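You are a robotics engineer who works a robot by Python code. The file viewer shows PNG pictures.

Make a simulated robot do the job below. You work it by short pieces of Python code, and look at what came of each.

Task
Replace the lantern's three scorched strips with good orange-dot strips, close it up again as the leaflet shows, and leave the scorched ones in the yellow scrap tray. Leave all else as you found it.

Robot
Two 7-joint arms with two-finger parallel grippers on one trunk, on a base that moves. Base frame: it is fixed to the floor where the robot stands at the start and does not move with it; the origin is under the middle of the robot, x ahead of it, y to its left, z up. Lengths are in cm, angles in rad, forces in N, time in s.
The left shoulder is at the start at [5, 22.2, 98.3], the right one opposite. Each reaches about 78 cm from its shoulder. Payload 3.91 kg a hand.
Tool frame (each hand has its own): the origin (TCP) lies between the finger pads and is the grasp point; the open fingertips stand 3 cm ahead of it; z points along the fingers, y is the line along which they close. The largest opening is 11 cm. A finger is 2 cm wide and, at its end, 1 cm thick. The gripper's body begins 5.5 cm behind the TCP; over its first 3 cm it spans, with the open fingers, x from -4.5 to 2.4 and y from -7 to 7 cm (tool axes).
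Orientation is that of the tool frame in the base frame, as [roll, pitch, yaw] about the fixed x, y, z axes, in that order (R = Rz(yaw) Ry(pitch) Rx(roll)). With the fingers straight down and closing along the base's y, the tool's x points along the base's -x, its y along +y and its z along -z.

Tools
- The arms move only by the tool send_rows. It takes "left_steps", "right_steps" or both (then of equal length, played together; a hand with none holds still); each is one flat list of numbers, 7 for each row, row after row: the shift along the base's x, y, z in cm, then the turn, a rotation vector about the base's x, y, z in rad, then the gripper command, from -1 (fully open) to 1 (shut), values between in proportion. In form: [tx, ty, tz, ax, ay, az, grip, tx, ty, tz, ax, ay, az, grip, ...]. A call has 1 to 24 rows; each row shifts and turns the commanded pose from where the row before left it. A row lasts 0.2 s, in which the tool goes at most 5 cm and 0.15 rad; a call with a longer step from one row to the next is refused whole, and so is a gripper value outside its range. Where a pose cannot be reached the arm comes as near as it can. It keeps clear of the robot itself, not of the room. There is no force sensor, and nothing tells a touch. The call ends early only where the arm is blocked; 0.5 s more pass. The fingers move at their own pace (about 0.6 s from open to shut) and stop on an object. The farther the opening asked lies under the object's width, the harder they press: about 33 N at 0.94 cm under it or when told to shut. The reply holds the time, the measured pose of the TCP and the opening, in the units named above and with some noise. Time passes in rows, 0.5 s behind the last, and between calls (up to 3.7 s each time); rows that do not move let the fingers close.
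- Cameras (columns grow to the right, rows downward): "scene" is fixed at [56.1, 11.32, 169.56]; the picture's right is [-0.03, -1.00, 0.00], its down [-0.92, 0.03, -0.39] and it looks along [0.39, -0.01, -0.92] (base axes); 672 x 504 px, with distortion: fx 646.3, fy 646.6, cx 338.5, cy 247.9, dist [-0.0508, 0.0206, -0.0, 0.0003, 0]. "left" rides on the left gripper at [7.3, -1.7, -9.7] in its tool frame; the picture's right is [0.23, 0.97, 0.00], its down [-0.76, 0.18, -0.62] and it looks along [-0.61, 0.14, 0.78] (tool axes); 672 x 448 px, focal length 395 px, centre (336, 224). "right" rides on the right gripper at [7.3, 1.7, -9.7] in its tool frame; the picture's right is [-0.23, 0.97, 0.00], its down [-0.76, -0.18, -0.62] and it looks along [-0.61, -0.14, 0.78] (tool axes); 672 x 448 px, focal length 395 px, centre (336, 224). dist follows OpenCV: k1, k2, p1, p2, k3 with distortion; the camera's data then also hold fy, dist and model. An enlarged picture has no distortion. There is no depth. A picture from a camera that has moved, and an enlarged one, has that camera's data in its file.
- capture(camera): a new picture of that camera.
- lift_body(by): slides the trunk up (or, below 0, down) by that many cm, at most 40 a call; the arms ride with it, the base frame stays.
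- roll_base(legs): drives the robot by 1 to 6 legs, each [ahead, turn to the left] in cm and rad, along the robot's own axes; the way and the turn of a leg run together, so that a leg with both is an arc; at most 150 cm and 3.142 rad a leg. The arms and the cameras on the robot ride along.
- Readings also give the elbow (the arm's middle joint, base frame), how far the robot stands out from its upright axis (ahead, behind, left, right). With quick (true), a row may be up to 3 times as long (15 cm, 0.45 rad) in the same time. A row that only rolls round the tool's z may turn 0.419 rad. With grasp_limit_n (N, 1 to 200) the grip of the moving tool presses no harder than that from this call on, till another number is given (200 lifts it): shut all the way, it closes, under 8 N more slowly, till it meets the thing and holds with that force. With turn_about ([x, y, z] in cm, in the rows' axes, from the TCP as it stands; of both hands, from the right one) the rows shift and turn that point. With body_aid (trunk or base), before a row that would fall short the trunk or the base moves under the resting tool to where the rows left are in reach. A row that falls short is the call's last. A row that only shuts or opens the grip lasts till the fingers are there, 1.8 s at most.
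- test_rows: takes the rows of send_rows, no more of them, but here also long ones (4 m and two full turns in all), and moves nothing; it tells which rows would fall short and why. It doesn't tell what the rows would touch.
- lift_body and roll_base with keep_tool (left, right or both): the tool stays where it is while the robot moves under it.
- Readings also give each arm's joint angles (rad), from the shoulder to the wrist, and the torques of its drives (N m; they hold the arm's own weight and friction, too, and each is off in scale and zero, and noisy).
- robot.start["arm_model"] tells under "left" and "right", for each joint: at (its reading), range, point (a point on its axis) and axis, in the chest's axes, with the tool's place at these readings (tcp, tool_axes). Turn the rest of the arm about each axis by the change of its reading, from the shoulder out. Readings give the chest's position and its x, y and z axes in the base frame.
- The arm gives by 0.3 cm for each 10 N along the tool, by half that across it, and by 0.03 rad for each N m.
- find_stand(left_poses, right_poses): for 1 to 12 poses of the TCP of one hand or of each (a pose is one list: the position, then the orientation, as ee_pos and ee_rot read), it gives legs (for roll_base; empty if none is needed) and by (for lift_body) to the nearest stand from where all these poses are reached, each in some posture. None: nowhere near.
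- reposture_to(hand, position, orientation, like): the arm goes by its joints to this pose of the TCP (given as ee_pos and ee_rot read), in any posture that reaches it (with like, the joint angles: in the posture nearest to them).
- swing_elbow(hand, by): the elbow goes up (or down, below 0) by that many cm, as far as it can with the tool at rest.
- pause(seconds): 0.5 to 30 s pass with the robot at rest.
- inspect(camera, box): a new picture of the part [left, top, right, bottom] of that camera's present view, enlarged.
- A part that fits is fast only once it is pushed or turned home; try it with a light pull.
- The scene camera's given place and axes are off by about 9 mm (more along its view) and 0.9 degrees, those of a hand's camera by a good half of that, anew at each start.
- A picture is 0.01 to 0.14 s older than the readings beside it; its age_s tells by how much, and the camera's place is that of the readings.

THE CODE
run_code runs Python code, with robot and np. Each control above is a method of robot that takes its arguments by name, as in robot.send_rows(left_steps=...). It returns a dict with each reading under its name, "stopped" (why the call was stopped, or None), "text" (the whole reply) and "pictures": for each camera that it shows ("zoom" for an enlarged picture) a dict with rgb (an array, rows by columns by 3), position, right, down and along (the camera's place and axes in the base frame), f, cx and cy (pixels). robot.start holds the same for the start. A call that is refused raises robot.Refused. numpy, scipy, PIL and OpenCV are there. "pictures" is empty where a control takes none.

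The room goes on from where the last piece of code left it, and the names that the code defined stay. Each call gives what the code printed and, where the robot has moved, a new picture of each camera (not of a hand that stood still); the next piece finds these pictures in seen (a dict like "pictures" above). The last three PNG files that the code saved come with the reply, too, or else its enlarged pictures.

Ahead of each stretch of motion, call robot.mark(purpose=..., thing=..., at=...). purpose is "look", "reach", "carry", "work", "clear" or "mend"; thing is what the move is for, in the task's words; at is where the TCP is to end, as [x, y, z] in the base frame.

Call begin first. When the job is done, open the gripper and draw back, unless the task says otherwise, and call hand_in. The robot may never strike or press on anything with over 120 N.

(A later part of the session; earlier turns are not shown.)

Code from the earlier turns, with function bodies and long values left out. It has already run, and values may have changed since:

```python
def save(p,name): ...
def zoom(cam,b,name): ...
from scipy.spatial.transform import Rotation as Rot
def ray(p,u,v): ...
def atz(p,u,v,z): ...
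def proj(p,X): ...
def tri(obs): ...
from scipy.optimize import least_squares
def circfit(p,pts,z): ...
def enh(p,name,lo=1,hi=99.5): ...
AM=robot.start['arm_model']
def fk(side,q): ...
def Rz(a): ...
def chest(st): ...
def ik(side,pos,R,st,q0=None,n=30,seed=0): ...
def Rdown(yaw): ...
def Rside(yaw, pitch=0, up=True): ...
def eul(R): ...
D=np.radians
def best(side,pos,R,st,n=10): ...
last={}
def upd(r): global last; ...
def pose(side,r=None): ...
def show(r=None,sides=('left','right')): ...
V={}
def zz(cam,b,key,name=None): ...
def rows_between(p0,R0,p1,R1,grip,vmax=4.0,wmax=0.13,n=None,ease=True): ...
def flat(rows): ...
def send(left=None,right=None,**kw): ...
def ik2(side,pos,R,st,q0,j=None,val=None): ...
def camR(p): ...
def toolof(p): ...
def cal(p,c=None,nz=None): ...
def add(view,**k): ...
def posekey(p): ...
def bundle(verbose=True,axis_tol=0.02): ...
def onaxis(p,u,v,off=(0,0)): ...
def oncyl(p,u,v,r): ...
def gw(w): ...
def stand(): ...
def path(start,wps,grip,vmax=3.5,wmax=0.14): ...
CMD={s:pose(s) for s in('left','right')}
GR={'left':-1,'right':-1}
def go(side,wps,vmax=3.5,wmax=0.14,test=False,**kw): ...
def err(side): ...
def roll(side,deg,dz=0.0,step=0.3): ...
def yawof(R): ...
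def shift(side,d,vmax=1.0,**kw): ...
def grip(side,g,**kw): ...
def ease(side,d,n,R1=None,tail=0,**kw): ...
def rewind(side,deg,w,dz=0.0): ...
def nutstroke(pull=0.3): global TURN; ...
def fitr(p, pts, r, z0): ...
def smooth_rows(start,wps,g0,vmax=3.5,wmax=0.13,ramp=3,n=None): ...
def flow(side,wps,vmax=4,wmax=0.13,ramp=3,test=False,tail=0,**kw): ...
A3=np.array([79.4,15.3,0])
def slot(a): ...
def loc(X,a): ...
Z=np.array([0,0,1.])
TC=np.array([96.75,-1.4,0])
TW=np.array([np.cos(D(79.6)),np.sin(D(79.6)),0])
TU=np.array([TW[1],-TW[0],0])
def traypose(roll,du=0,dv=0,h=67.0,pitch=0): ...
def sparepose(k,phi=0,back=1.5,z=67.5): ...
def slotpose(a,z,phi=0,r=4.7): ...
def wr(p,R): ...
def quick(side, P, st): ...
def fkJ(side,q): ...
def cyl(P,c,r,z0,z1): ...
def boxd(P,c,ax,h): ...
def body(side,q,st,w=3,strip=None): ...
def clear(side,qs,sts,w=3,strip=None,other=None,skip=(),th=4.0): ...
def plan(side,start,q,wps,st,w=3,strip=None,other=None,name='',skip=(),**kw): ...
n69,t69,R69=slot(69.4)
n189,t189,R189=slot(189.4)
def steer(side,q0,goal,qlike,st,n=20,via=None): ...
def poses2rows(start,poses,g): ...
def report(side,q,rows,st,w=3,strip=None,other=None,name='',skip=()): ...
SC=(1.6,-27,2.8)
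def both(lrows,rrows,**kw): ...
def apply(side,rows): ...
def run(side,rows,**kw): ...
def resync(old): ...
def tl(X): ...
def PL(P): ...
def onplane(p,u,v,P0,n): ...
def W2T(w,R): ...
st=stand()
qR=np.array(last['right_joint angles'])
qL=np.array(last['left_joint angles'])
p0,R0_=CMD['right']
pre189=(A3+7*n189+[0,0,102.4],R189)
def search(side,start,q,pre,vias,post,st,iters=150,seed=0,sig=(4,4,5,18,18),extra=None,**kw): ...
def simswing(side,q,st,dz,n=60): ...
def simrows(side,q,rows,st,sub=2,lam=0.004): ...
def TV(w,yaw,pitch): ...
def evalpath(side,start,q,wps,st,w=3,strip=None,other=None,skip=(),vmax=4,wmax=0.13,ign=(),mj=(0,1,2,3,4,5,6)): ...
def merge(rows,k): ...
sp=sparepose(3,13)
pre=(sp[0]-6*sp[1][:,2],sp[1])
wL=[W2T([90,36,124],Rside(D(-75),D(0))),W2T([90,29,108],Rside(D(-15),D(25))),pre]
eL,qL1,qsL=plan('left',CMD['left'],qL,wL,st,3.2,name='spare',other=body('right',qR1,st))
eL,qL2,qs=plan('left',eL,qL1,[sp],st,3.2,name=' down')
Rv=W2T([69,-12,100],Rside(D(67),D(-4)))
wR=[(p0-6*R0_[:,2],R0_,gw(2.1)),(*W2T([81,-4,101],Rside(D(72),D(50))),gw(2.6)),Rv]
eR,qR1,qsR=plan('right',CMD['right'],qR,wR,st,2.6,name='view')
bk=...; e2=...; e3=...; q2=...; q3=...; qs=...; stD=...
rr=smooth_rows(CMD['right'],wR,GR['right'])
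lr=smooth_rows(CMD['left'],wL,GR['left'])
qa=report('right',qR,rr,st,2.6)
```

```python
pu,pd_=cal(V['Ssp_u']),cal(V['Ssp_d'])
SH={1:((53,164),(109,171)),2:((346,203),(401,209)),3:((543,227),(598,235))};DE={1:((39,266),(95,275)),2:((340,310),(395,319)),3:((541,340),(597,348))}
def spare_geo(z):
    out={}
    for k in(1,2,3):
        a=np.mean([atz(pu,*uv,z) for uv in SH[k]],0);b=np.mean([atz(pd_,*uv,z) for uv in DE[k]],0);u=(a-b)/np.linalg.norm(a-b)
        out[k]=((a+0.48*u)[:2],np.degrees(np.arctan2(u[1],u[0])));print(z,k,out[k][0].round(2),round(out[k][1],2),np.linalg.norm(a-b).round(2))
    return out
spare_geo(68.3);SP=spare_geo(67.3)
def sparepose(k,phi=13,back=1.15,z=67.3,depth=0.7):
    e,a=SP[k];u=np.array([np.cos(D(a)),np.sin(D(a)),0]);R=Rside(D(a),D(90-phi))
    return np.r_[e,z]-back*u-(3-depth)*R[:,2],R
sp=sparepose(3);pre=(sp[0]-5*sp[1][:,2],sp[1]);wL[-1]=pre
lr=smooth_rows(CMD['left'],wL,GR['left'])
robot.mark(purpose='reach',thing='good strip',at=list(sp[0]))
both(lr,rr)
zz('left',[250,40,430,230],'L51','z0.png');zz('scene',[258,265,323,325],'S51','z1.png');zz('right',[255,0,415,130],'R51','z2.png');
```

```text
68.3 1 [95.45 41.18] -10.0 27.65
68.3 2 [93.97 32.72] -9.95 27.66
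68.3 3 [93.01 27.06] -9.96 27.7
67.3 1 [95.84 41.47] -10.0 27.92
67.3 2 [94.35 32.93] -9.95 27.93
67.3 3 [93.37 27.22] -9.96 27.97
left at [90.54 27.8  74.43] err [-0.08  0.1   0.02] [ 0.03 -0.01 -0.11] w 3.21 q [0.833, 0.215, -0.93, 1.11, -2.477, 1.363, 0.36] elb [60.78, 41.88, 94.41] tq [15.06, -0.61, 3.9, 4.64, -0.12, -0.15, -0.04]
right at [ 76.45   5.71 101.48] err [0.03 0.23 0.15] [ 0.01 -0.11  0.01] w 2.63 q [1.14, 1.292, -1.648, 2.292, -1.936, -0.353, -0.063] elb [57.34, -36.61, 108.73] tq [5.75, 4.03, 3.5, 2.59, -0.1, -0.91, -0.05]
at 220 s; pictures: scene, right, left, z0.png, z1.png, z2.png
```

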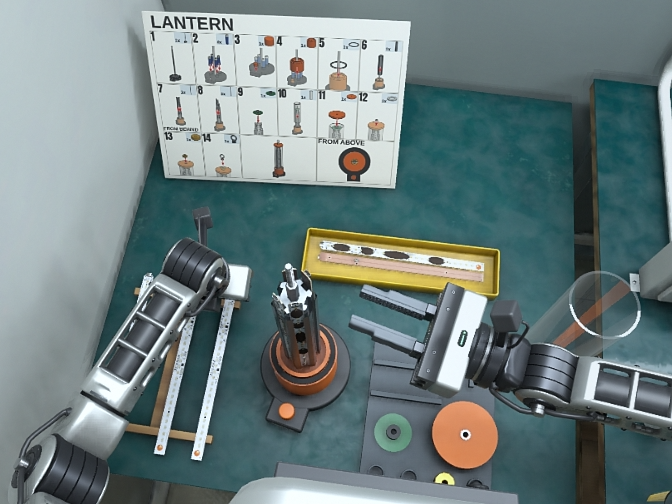

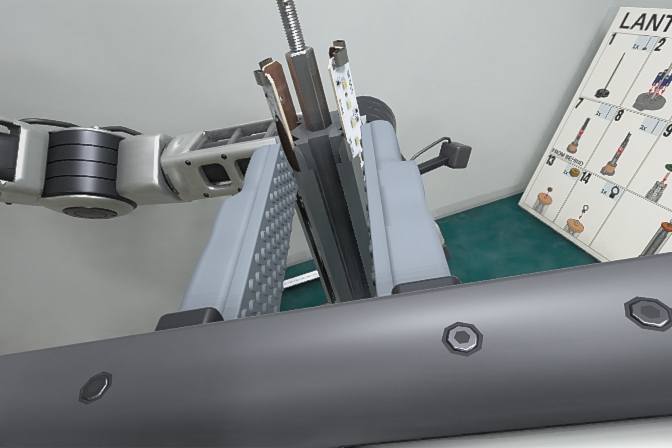

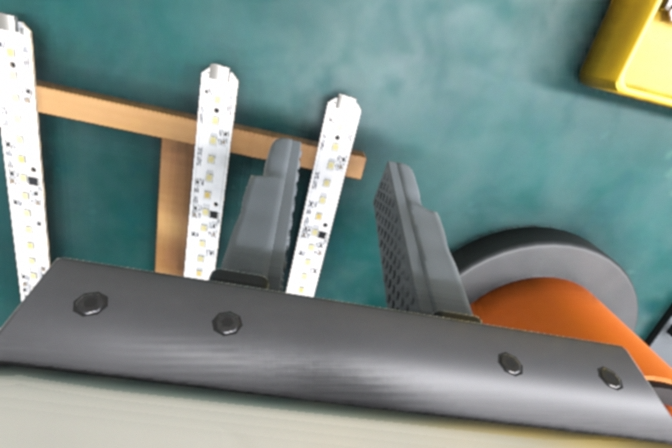

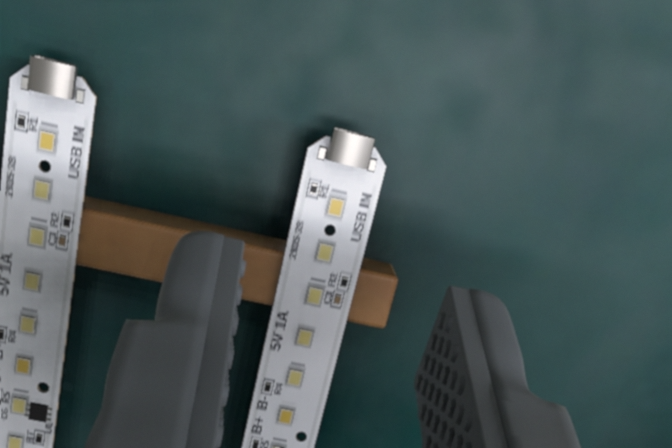

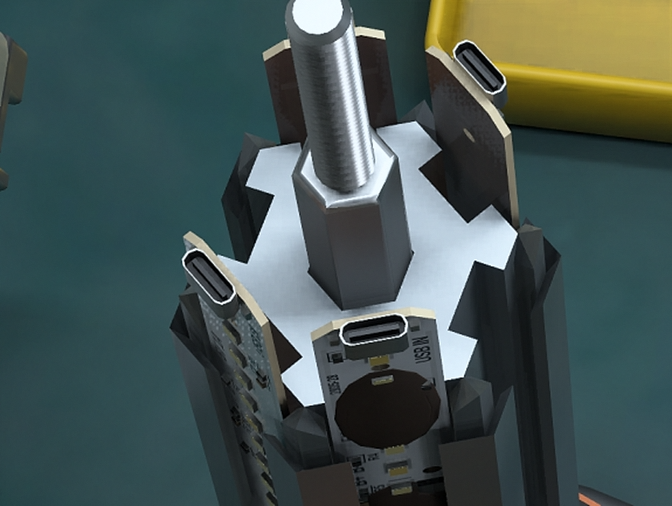

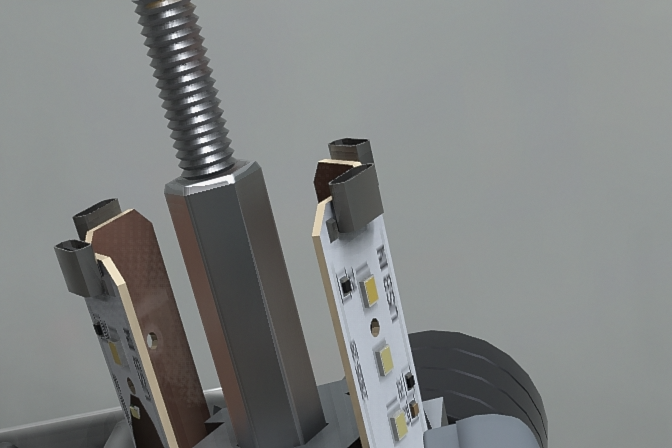

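```python
pl_=cal(V['L51']);t,R=toolof(V['L51'])
for n,a,b in[('h1',(330,230),(560,280)),('h2',(301,436),(542,439)),('s2h1',(45,166),(362,254)),('s2h2',(43,387),(342,412)),('shL',(307,147),(543,227)),('shR',(387,166),(598,235)),('bar',(395,267),(612,312))]:
    X,e=tri([(pl_,*a),(pu,*b)]);print(n,X.round(2),e,'tool',(R.T@(X-t)).round(2))
print(t,CMD['left'][0])
```

```text
h1 [91.61 27.6  66.79] [0.04, 0.04] tool [-0.83  0.11  7.87]
h2 [86.82 27.98 66.91] [0.02, 0.02] tool [-5.47  0.56  6.69]
s2h1 [92.63 33.42 66.69] [0.02, 0.02] tool [-0.85 -5.8   7.99]
s2h2 [87.83 33.74 66.88] [0.04, 0.04] tool [-5.48 -5.29  6.73]
shL [93.27 28.16 66.72] [0.03, 0.03] tool [ 0.66 -0.73  8.28]
shR [92.97 26.52 66.77] [0.07, 0.07] tool [0.65 0.94 8.22]
bar [90.74 26.12 66.36] [0.07, 0.07] tool [-1.51  1.72  8.15]
[90.70647995 27.84834629 74.6496388 ] [90.62254361 27.70127919 74.41290147]
at 220 s; pictures: none, as the robot has not moved
```

```python
def relfit(p,pairs,z,psc):
    Wp=np.array([atz(psc,*b,z) for a,b in pairs]);uv=np.array([a for a,b in pairs],float)
    r=least_squares(lambda d:np.concatenate([proj(p,X+d)-w for X,w in zip(Wp,uv)]),np.zeros(3));return r.x,np.abs(r.fun).max()
pairs=[((330,230),(560,280)),((301,436),(542,439)),((45,166),(362,254)),((43,387),(342,412)),((337,206),(563,262)),((47,140),(366,236)),((304,337),(543,356)),((32,281),(344,330))]
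d,e=relfit(pl_,pairs,66.9,pu);print(d.round(2),e)
SP=spare_geo(66.9)
for k in (3,):
    sp=sparepose(k,z=66.9,depth=0.5);print(sp[0]+d,t,(R.T@(sp[0]+d-t)).round(2),np.degrees(Rot.from_matrix(sp[1]@R.T).as_rotvec()).round(2))
```

```text
[ 0.15 -0.04  0.38] 1.9130901762729309
66.9 1 [96.   41.59] -10.0 28.03
66.9 2 [94.5  33.02] -9.95 28.04
66.9 3 [93.52 27.28] -9.96 28.08
[91.98477784 27.53849663 69.71307002] [90.70647995 27.84834629 74.6496388 ] [0.19 0.1  5.1 ] [-0.19 -0.17 -0.07]
at 220 s; pictures: none, as the robot has not moved
```

```python
GR['left']=gw(2.6)
ease('left',sp[0]+d-t,6,R1=sp[1],tail=1)
zz('left',[255,90,425,250],'L52','z0.png');print(toolof(V['L52'])[0])
```

```text
left at [92.07 27.48 69.6 ] err [0.17 0.09 0.12] [ 0.05  0.1  -0.11] w 2.57 q [0.85, 0.108, -0.953, 0.822, -2.478, 1.183, 0.272] elb [61.67, 38.8, 94.56] tq [14.47, -1.2, 2.75, 4.67, -0.22, -0.32, 0.02]
[91.93691877 27.53487676 69.81040409]
at 221 s; pictures: scene, left, z0.png
```

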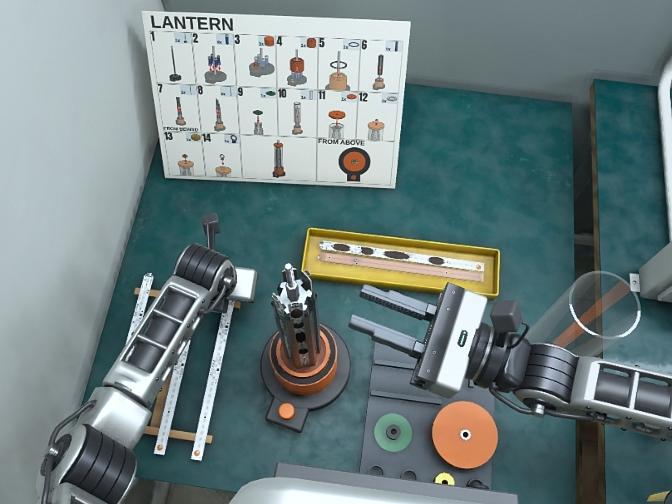

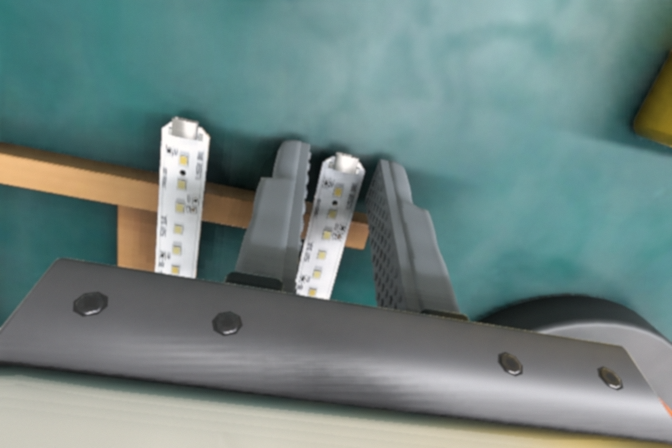

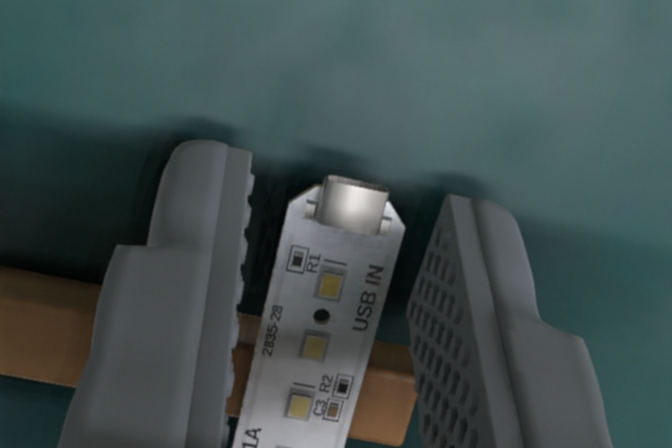

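```python
zz('left',[150,105,400,290],'L52b','z0.png');
```

```text
at 221 s; pictures: z0.png
```

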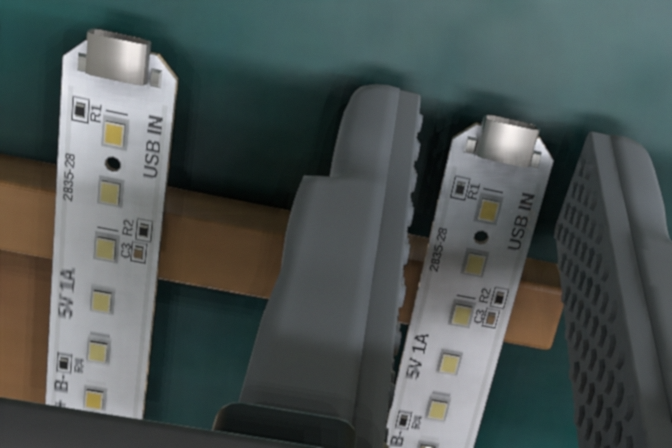

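```python
p=cal(V['L52b']);t,R=toolof(V['L52b'])
pairs=[((481,237),(560,280)),((113,163),(362,254)),((489,209),(563,262)),((114,133),(366,236)),((450,362),(543,356)),((101,300),(344,330)),((439,408),(537,388)),((95,399),(329,394))]
d,e=relfit(p,pairs,66.9,pu);print(d.round(2),e)
for n,uv in dict(shL=(543,227),shR=(598,235),h1=(560,280),h2=(542,439)).items(): print(n,(R.T@(atz(pu,*uv,66.9)+d-t)).round(2))
print('dot end',(R.T@(np.mean([atz(pd_,*uv,66.9) for uv in DE[3]],0)+d-t)).round(2))
```

```text
[-0.05 -0.1   0.4 ] 3.3303873703682143
shL [ 0.52 -0.73  2.69]
shR [0.5  0.9  2.69]
h1 [-0.97  0.08  2.36]
h2 [-5.58  0.54  1.3 ]
dot end [-26.87   0.11  -3.54]
at 221 s; pictures: none, as the robot has not moved
```

```python
ease('left',R@[0,0.07,0.15],1)
grip('left',1,grasp_limit_n=20)
zz('left',[255,90,425,250],'L53','z0.png')
robot.mark(purpose='carry',thing='good strip',at=list(A3+4.5*n69+[0,0,129]))
ease('left',[0,0,4],4)
zz('left',[255,90,425,250],'L53b','z1.png')
st=stand();qL=np.array(last['left_joint angles']);qR=np.array(last['right_joint angles'])
PHI=13
def strippts(p,R,phi=PHI):
    u=np.array([np.cos(D(phi)),0,np.sin(D(phi))]);top=np.array([1.0,0,2.68])
    return p+R@top,p+R@(top-28.55*u)
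def holdpose(a,tip_r,tip_z,phi=PHI,lat=0):
    n,tt,_=slot(a);R=Rside(D(a+180),-D(phi));b=strippts(np.zeros(3),R,phi)[1]
    return A3+tip_r*n+lat*tt+Z*tip_z-b,R
_body=body
def body(side,q,st,w=3,strip=None):
    if strip!='new': return _body(side,q,st,w,strip)
    B=_body(side,q,st,w,None);c,C=chest(st);x,R,_,_=fkJ(side,q);a,b=strippts(C@x+c,C@R)
    return B+[('strip',a+(b-a)*s,0.8) for s in np.linspace(0,1,12)]
H=holdpose(69.4,5.0,102.5);print(H[0],wr(*H))
OR=body('right',qR,st,2.6)
wI=search('left',CMD['left'],qL,[],[[TV([86,30,100],-12,55),TV([85,34,108],-35,10),TV([86,37,120],-85,-13)],[TV([86,30,104],-20,60),TV([86,34,114],-60,20),TV([87,38,124],-95,-10)]],[H],st,iters=120,w=1.6,strip='new',other=OR,ign=(('core','strip'),),sig=(2,2,3,10,10))
e,q,qs=plan('left',CMD['left'],qL,wI,st,1.6,'new',other=OR,name='toslot')
e,q,qs=plan('left',e,q,[holdpose(69.4,1.95,100.5),holdpose(69.4,1.95,78)],st,1.6,other=OR,name=' in',skip=('core',))
```

```text
left at [92.02 27.34 69.59] err [0.1  0.02 0.26] [ 0.05  0.1  -0.11] w 2.57 q [0.848, 0.105, -0.955, 0.815, -2.48, 1.178, 0.272] elb [61.45, 38.77, 94.67] tq [14.39, -0.95, 2.89, 4.22, -0.25, -0.3, 0.05]
left at [92.01 27.34 69.56] err [0.09 0.02 0.23] [ 0.05  0.1  -0.11] w 1.52 q [0.848, 0.105, -0.955, 0.815, -2.48, 1.178, 0.272] elb [61.45, 38.77, 94.67] tq [15.0, -0.79, 3.03, 4.44, -0.21, -0.23, -0.01]
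left at [91.96 27.4  73.57] err [0.04 0.08 0.24] [ 0.05  0.1  -0.11] w 1.52 q [0.873, 0.159, -0.948, 0.97, -2.463, 1.3, 0.321] elb [61.8, 40.35, 95.64] tq [15.07, -0.25, 3.4, 4.86, -0.19, -0.14, 0.06]
[ 81.99882933  22.21407339 129.47276111] [ 88.52619772  39.57985554 125.18969303]
23.5 (23, 3.8, np.float64(0.19), np.float64(0.22), array([ 1.24, -0.  , -0.02,  1.15, -1.06,  1.7 , -0.67]), array([ 68.,  38., 106.])) [[93.0, 28.0, 87.0, -36.0, 74.0], [94.0, 14.0, 107.0, -74.0, 45.0], [86.0, 23.0, 132.0, -110.0, -11.0]]
toslot left 25 rows; end q [ 1.24 -0.   -0.02  1.15 -1.06  1.7  -0.67] elb [ 68.  38. 106.] miss 0.0 margin 0.19 j 6 row 20 dq 0.23
    {('wall', 'wrist'): (3.7, 20), ('core', 'strip'): (2.1, 24)}
 in left 11 rows; end q [ 0.72 -0.02 -0.1   1.23 -1.16  1.83 -1.11] elb [60. 36. 92.] miss 0.0 margin 0.18 j 6 row 10 dq 0.09
    {}
at 224 s; pictures: scene, left, z0.png, z1.png
```

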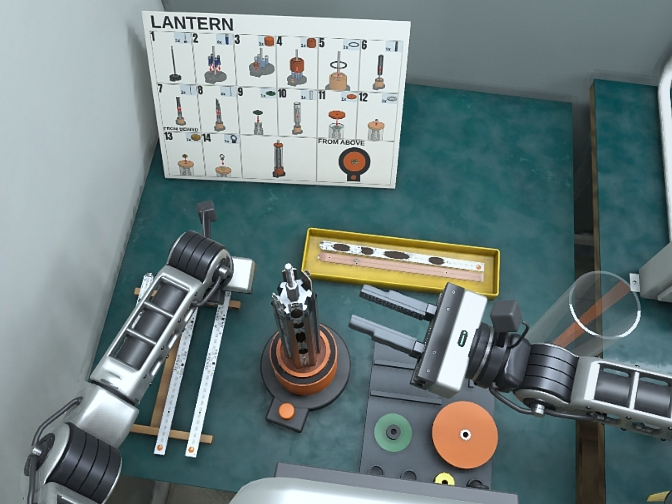

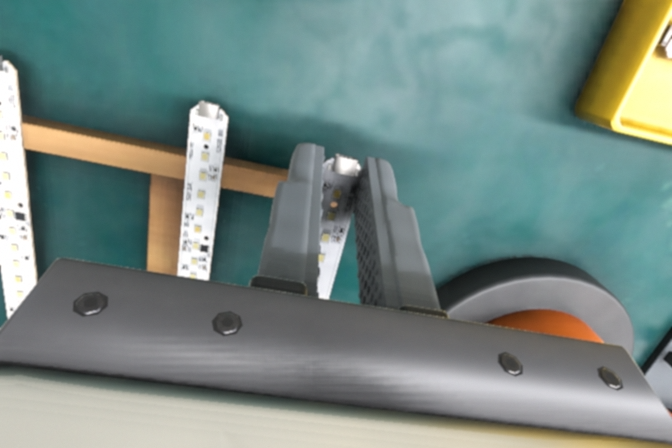

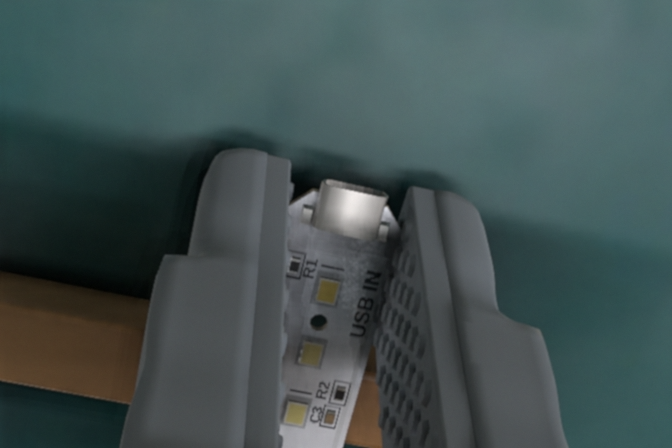

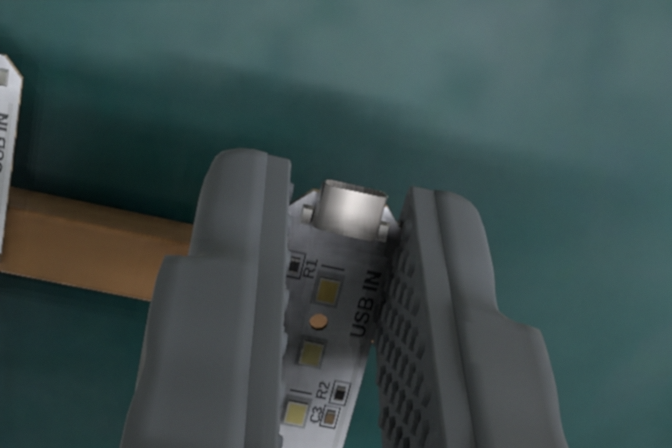

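```python
H=holdpose(69.4,4.0,102.0);wI[-1]=H
flow('left',wI,tail=1,test=True)
flow('left',wI,tail=1)
zz('scene',[235,262,315,325],'S54','z0.png');zz('scene',[195,115,315,205],'S54b','z1.png');zz('right',[235,0,415,170],'R54','z2.png');
```

```text
25 every row is in reach
left at [ 81.82  21.54 129.22] err [0.17 0.26 0.25] [ 0.1  -0.07 -0.01] w 1.52 q [1.229, -0.014, -0.035, 1.178, -1.056, 1.679, -0.66] elb [67.72, 37.44, 104.87] tq [15.38, 0.5, 0.97, 3.89, 0.48, -0.78, 0.01]
at 230 s; pictures: scene, left, z0.png, z1.png, z2.png
```

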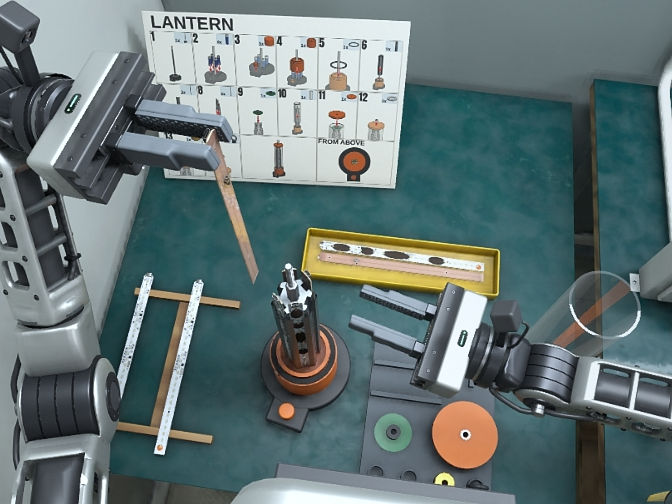

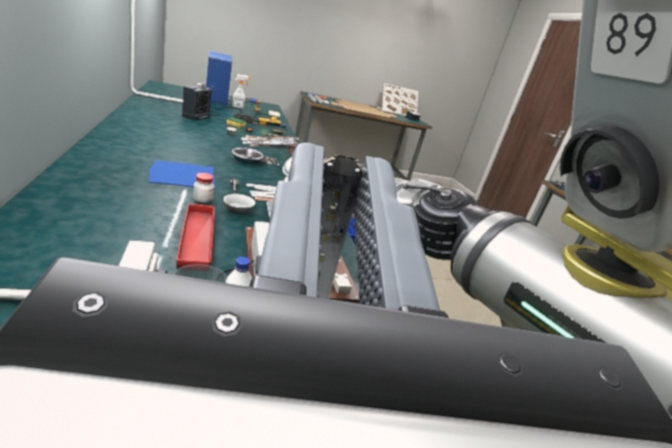

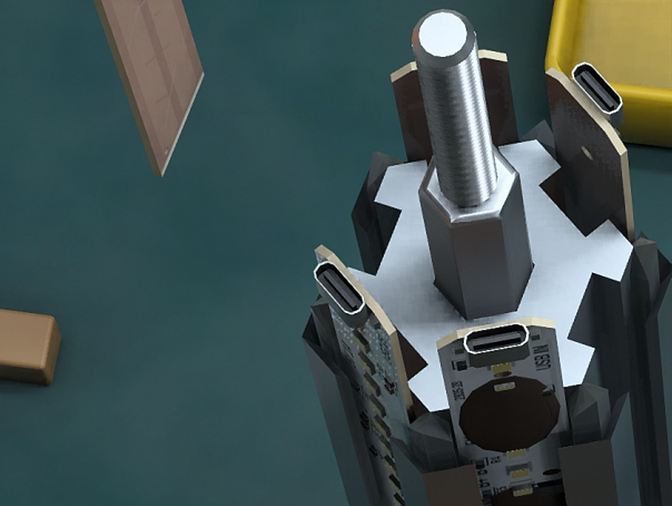

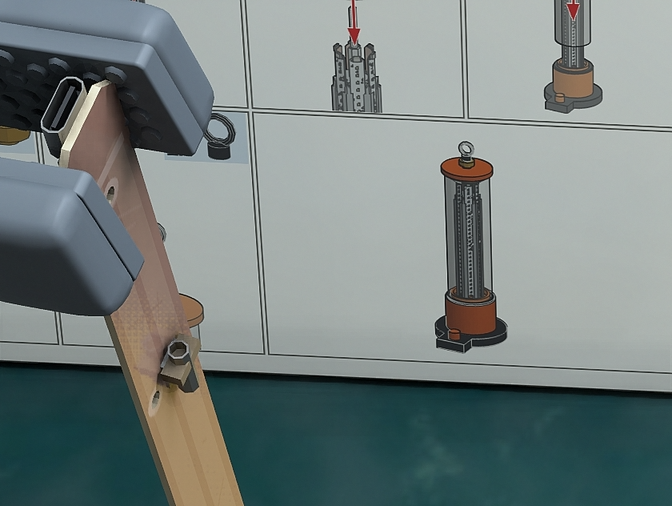

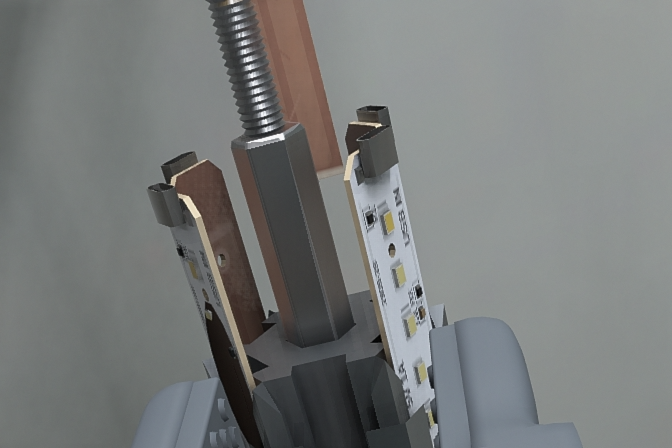

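```python
ps_,pr_=cal(V['S54']),cal(V['R54']);X,e=tri([(ps_,204,73),(pr_,343,170)]);print(loc(X,69.4),e)
t,R=toolof(dict(seen['left'],cam='left'));a,b=strippts(t,R);print('model',loc(a,69.4),loc(b,69.4))
zb=X[2];print('foot back corners',loc(atz(ps_,204,73,zb),69.4),loc(atz(ps_,162,177,zb),69.4),'front near',loc(atz(ps_,154,172,zb),69.4))
pb_=cal(V['S54b']);print('usb',loc(atz(pb_,62,104,zb+28.55),69.4),'shoulder back',loc(atz(pb_,68,166,zb+28.1),69.4),loc(atz(pb_,113,86,zb+28.1),69.4))
for n,(u,v,z) in dict(wall1=(388,167,100.67),wall2=(375,200,100.67),notch1=(401,210,100.67),notch2=(374,276,100.67),lip1=(352,212,99.44),lip2=(361,262,99.44),side=(373,153,100.6)).items(): print(n,loc(atz(ps_,u,v,z),69.4))
```

```text
[  4.38  -0.98 102.5 ] [0.02, 0.02]
model [  4.38  -0.15 130.78] [  4.38  -0.12 102.23]
foot back corners [  4.37  -0.96 102.5 ] [  4.37   0.65 102.5 ] front near [  4.5    0.61 102.5 ]
usb [  4.67  -0.03 131.05] shoulder back [  4.44   0.55 130.6 ] [  4.36  -0.73 130.6 ]
wall1 [  1.85  -1.06 100.67]
wall2 [  1.85  -0.54 100.67]
notch1 [  1.45  -0.52 100.67]
notch2 [  1.47   0.52 100.67]
lip1 [ 2.34 -0.65 99.44]
lip2 [ 1.95  0.02 99.44]
side [  2.14  -1.21 100.6 ]
at 230 s; pictures: none, as the robot has not moved
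```

```python
ease('left',-2.38*n69+0.12*t69+[0,0,-1.45],6,tail=2)
zz('scene',[258,268,308,316],'S55','z0.png');zz('right',[275,60,395,170],'R55','z1.png');
```

```text
left at [ 80.9   19.13 127.76] err [0.2  0.04 0.24] [ 0.11 -0.05 -0.19] w 1.52 q [1.155, -0.063, -0.045, 1.269, -1.101, 1.648, -0.654] elb [66.94, 35.65, 103.05] tq [14.89, -0.61, 1.03, 4.39, 0.46, -0.79, -0.04]
at 232 s; pictures: scene, left, z0.png, z1.png
```

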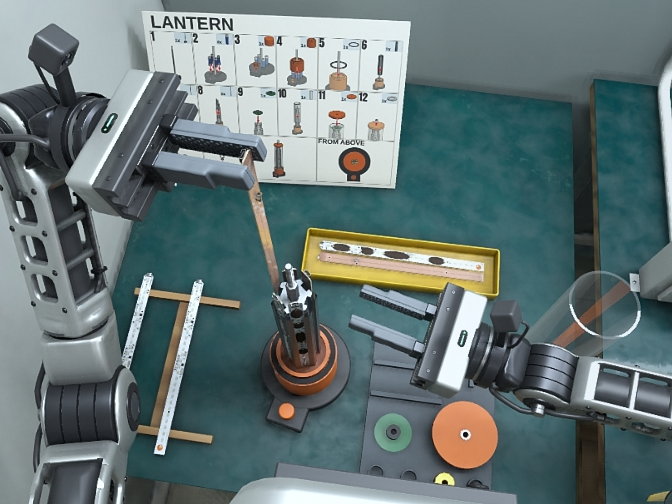

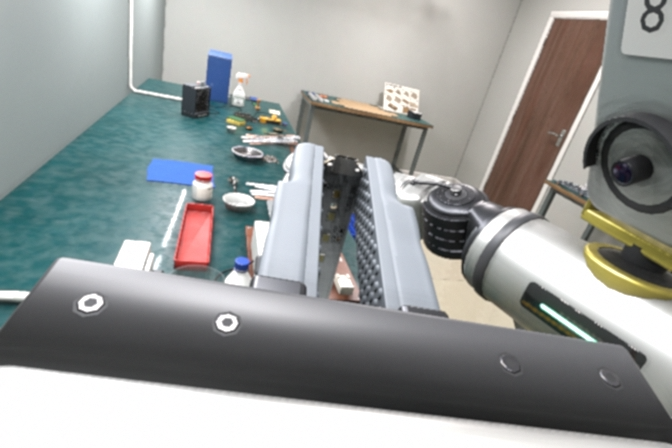

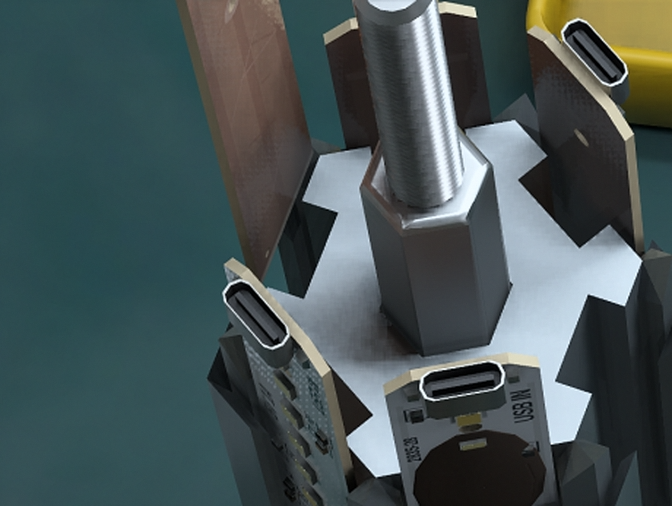

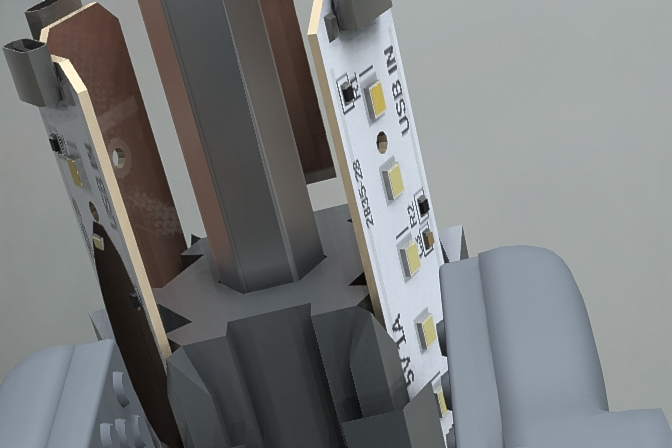

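```python
ps_=cal(V['S55']);zb=102.5-1.45
print(loc(atz(ps_,312,150,zb),69.4),loc(atz(ps_,262,280,zb),69.4),'wall',loc(atz(ps_,319,156,100.67),69.4),loc(atz(ps_,302,200,100.67),69.4),loc(atz(ps_,337,212,100.67),69.4),loc(atz(ps_,303,298,100.67),69.4))
```

```text
[  1.87  -0.98 101.05] [  1.86   0.57 101.05] wall [  1.85  -1.06 100.67] [  1.85  -0.53 100.67] [  1.45  -0.52 100.67] [  1.45   0.5  100.67]
at 232 s; pictures: none, as the robot has not moved
```

```python
robot.mark(purpose='work',thing='good strip',at=list(CMD['left'][0]+[0,0,-23]))
ease('left',0.12*n69+0.17*t69,2,tail=1)
ease('left',[0,0,-1.2],4)
zz('scene',[258,268,308,316],'S56','z0.png')
ease('left',[0,0,-1.8],5)
zz('scene',[258,268,308,316],'S56b','z1.png');zz('left',[255,90,425,250],'L56','z2.png');
```

```text
left at [ 80.75  19.3  127.85] err [0.17 0.04 0.33] [-0.   -0.03 -0.07] w 1.52 q [1.154, -0.061, -0.044, 1.276, -1.1, 1.648, -0.649] elb [66.97, 35.74, 102.86] tq [15.23, 0.32, 0.93, 3.84, 0.46, -0.76, 0.05]
left at [ 80.78  19.35 126.54] err [0.2  0.09 0.22] [ 0.02 -0.13 -0.  ] w 1.52 q [1.119, -0.058, -0.047, 1.295, -1.098, 1.655, -0.665] elb [66.59, 35.63, 102.34] tq [14.96, -0.62, 0.73, 3.98, 0.46, -0.72, 0.08]
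left at [ 80.67  19.35 124.71] err [0.09 0.09 0.19] [ 0.13 -0.16 -0.12] w 1.52 q [1.075, -0.054, -0.054, 1.312, -1.098, 1.663, -0.689] elb [66.07, 35.84, 100.95] tq [15.01, -0.1, 0.79, 4.32, 0.51, -0.73, 0.08]
at 235 s; pictures: scene, left, z0.png, z1.png, z2.png
```

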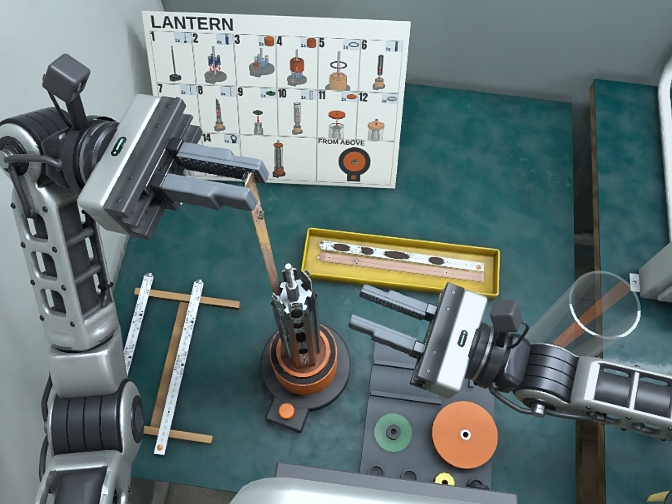

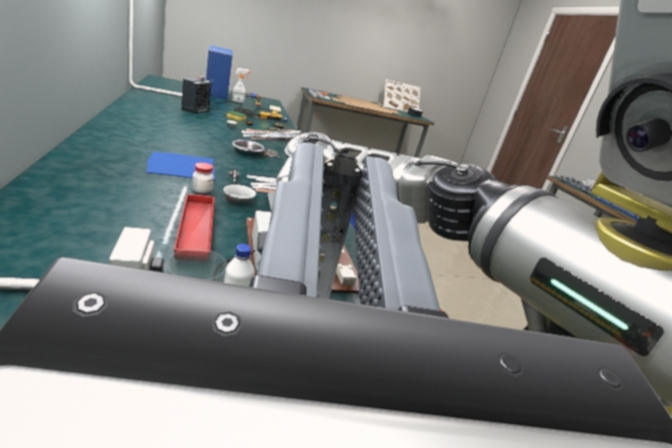

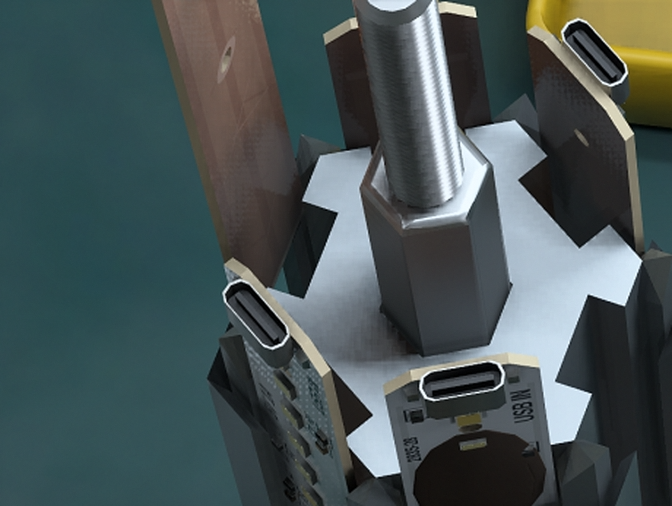

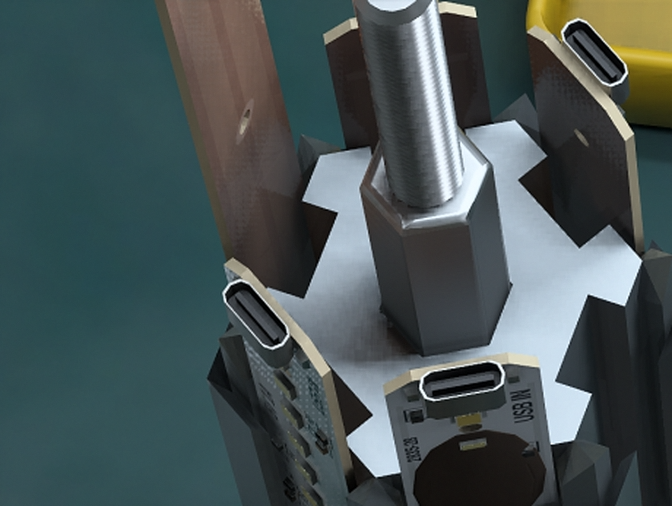

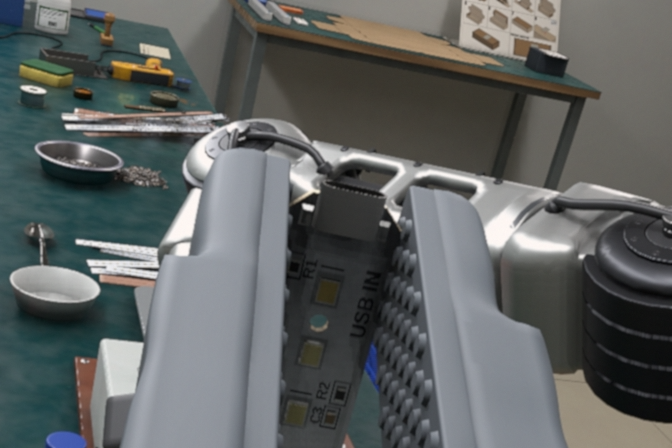

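```python
ease('left',[0,0,-9],9)
zz('left',[255,90,425,250],'L57','z0.png')
if last['left_ee_pos'][2]-CMD['left'][0][2]<0.45:
    ease('left',[0,0,-10.85],11,tail=1)
zz('right',[255,0,415,150],'R57','z1.png');zz('scene',[245,255,315,320],'S57','z2.png');
```

```text
left at [ 80.67  19.32 115.76] err [0.09 0.06 0.24] [-0.03 -0.25 -0.16] w 1.52 q [0.873, -0.047, -0.063, 1.344, -1.124, 1.738, -0.846] elb [63.26, 35.68, 95.74] tq [14.13, 0.03, 0.96, 4.64, 0.6, -0.52, 0.08]
left at [ 80.7   19.24 104.96] err [ 0.12 -0.02  0.29] [-0.06 -0.02  0.16] w 1.52 q [0.71, 0.051, -0.201, 1.246, -1.066, 1.759, -1.141] elb [59.75, 37.95, 91.99] tq [12.64, 0.43, 1.3, 5.54, 0.76, 0.46, 0.05]
at 239 s; pictures: scene, left, z0.png, z1.png, z2.png
```

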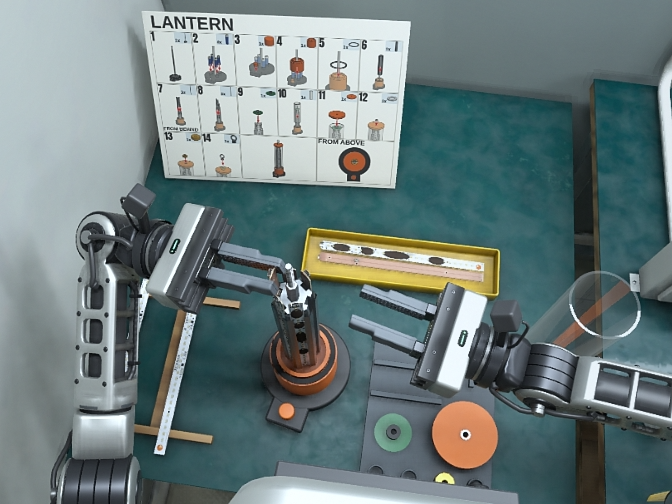

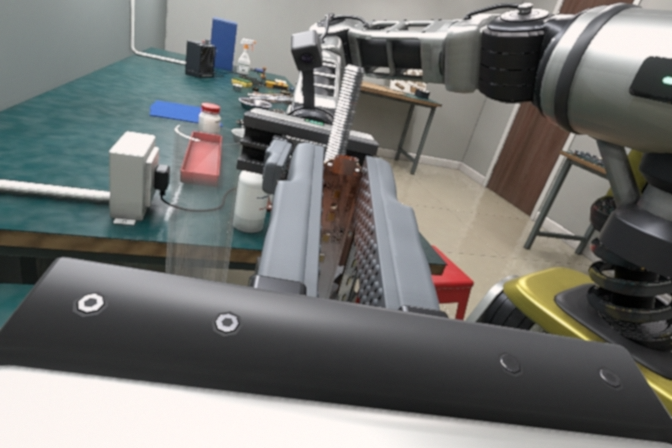

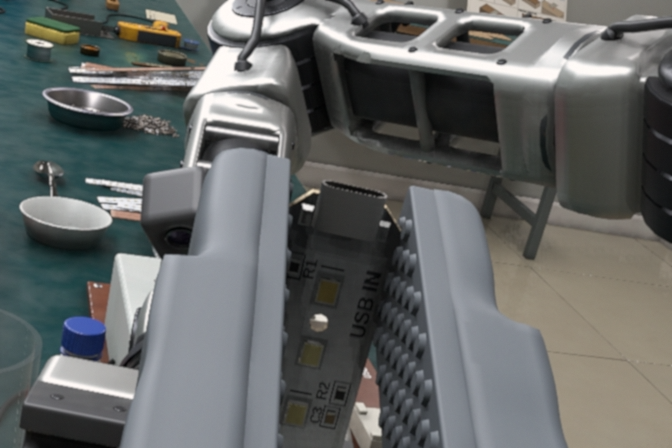

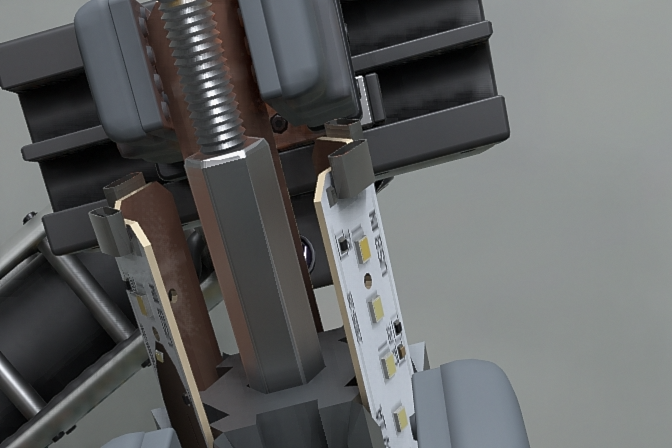

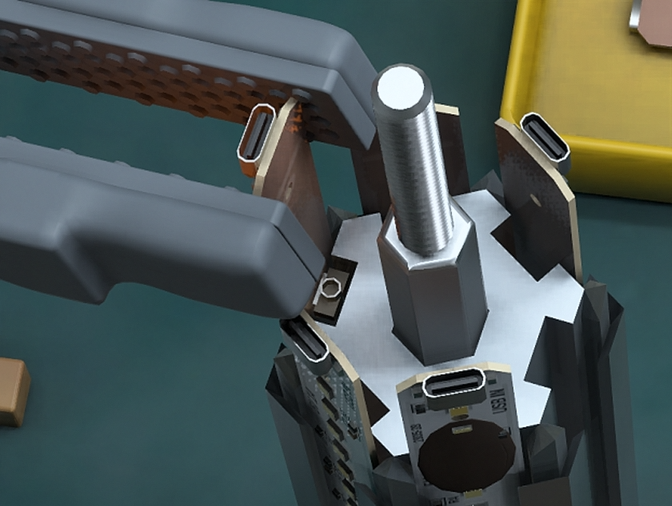

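```python
import inspect as _i
r=robot.capture(camera='left');p=r['pictures']['left'];save(p,'a.png')
r=robot.capture(camera='right');p=r['pictures']['right'];save(p,'b.png')
r=robot.capture(camera='scene');p=r['pictures']['scene'];save(p,'c.png')
print(r['text'])
```

```text
taken
at 239 s; pictures: a.png, b.png, c.png
```

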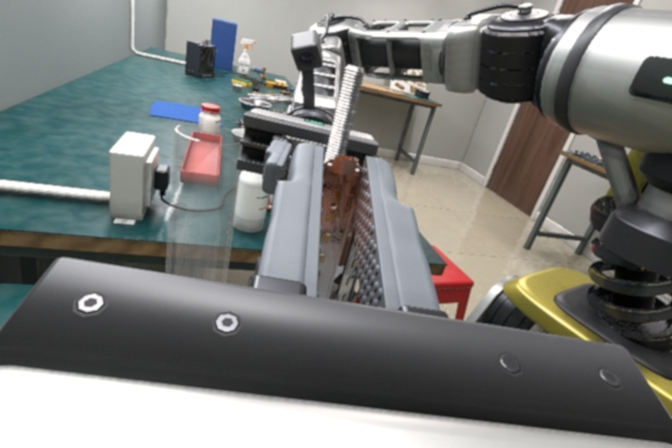

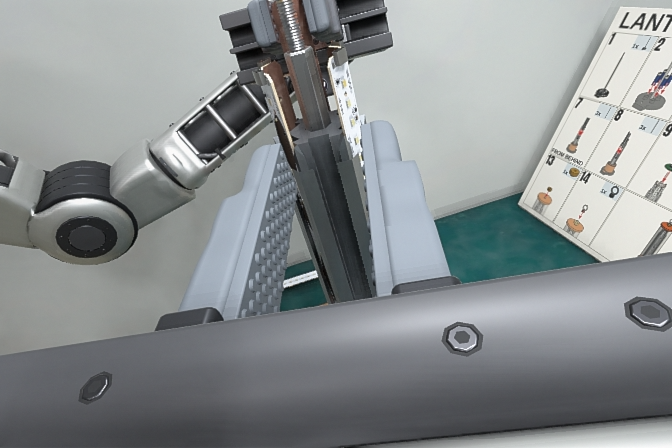

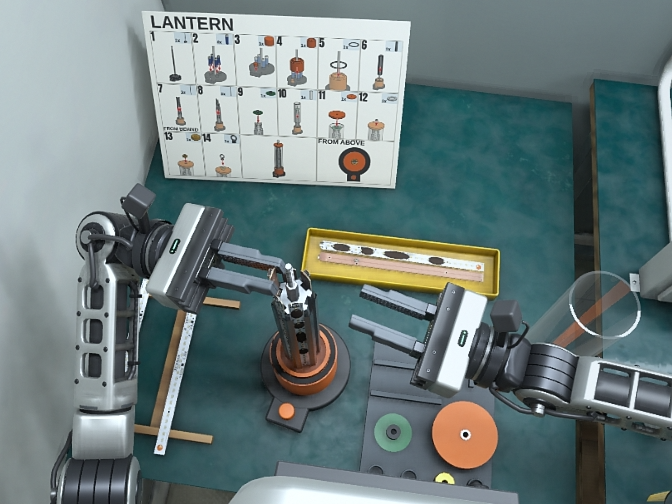

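```python
robot.mark(purpose='clear',thing='new strip in the slot (let it slide home)',at=[80.6,19.3,104.7])
grip('left',gw(2.4))
zz('scene',[250,235,340,325],'s1','a.png')
zz('right',[220,0,420,160],'r1','b.png')
zz('left',[250,100,430,260],'l1','c.png')
```

```text
left at [ 80.63  19.38 104.84] err [0.05 0.12 0.17] [-0.06 -0.02  0.16] w 2.39 q [0.709, 0.051, -0.201, 1.25, -1.066, 1.758, -1.14] elb [59.51, 37.8, 91.98] tq [14.32, -0.8, 1.4, 4.86, 0.72, -0.38, 0.01]
at 240 s; pictures: scene, left, a.png, b.png, c.png
```

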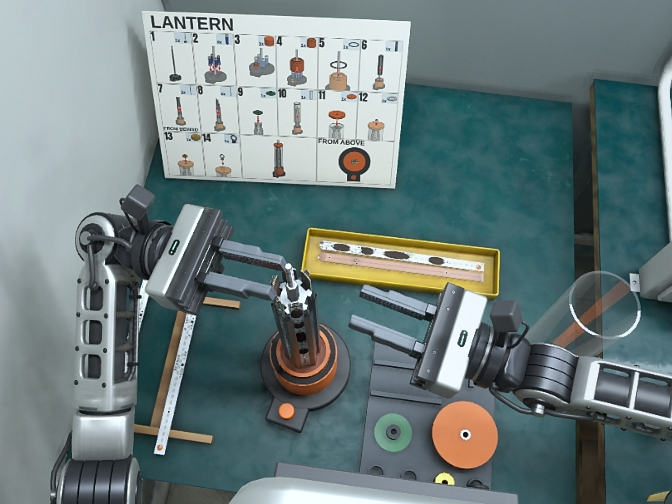

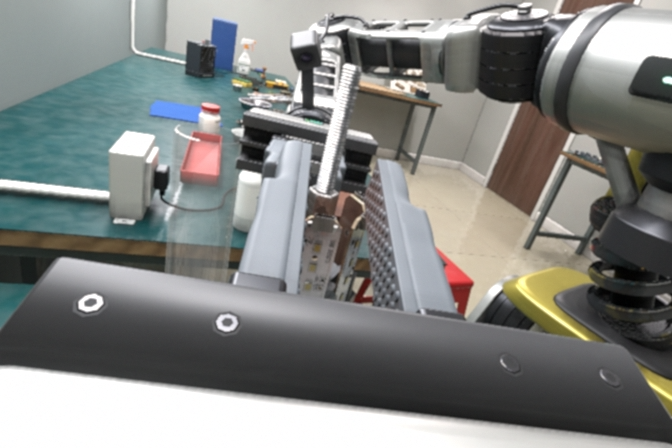

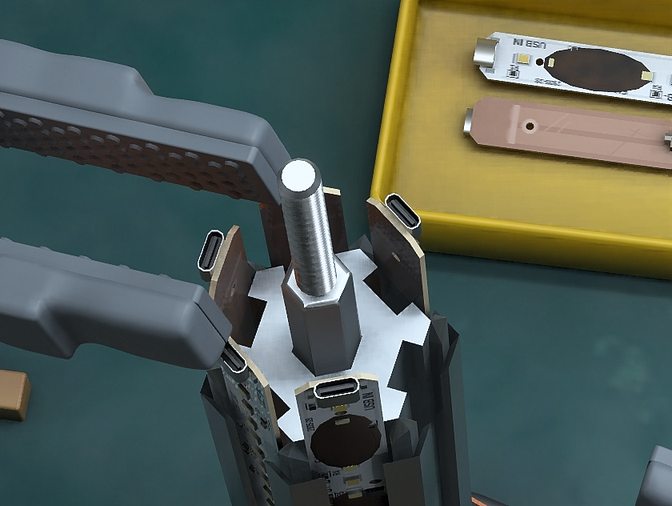

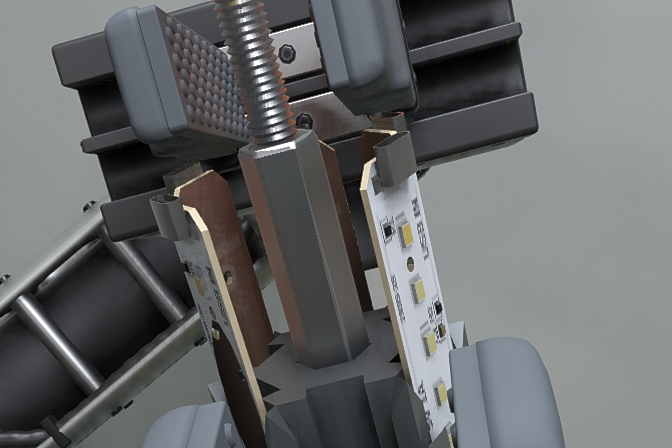

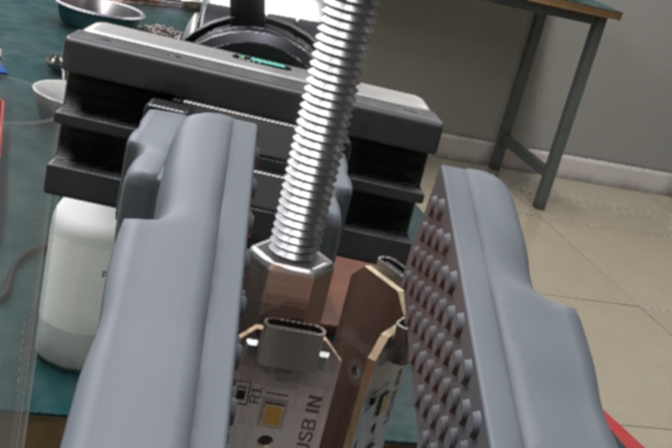

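```python
X,e=tri([(cal(V['s1']),211,251),(cal(V['l1']),293,327)]);print(X,e,loc(X,69.4))
for nm,uv,a in [('69',(211,251),69.4),('309',(403,211),309.4),('189',(336,387),189.4)]:
    print(nm,loc(atz(cal(V['s1']),*uv,104.08),a))
X,e=tri([(cal(V['s1']),403,211),(cal(V['r1']),393,139)]);print(loc(X,309.4),e)
X,e=tri([(cal(V['s1']),336,387),(cal(V['r1']),165,199)]);print(loc(X,189.4),e)
print(proj(cal(V['l1']),A3+2.15*n69+Z*104.08))
print(stand(),last['left_joint angles'],last['right_joint angles'])
print(pre189, A3, TC, TW, TU)
print({s:np.array(AM[s]['range']).round(2).tolist() for s in AM})
```

```text
[ 80.20811579  17.35974439 103.94116912] [0.01, 0.01] [  2.21  -0.03 103.94]
69 [  2.18  -0.   104.08]
309 [  2.2    0.08 104.08]
189 [  2.08  -0.02 104.08]
[  2.21   0.09 104.1 ] [0.02, 0.02]
[  2.08  -0.02 104.1 ] [0.01, 0.01]
[296.4592426  316.05663441]
(36.85, 11.68, 0.125, 113.51) [0.709, 0.051, -0.201, 1.25, -1.066, 1.758, -1.14] [1.14, 1.292, -1.648, 2.292, -1.936, -0.353, -0.063]
(array([ 72.49399487,  14.15671826, 102.4       ]), array([[ 0.        ,  0.16332596,  0.98657216],
       [ 0.        , -0.98657216,  0.16332596],
       [ 1.        ,  0.        , -0.        ]])) [79.4 15.3  0. ] [96.75 -1.4   0.  ] [0.18051915 0.98357147 0.        ] [ 0.98357147 -0.18051915  0.        ]
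{'left': [[-1.15, 2.97], [-0.4, 2.57], [-2.57, 2.57], [0.03, 2.51], [-2.86, 2.86], [-2.01, 2.01], [-3.0, 3.0]], 'right': [[-1.15, 2.97], [-0.4, 2.57], [-2.57, 2.57], [0.03, 2.51], [-2.86, 2.86], [-2.01, 2.01], [-3.0, 3.0]]}
at 240 s; pictures: none, as the robot has not moved
```

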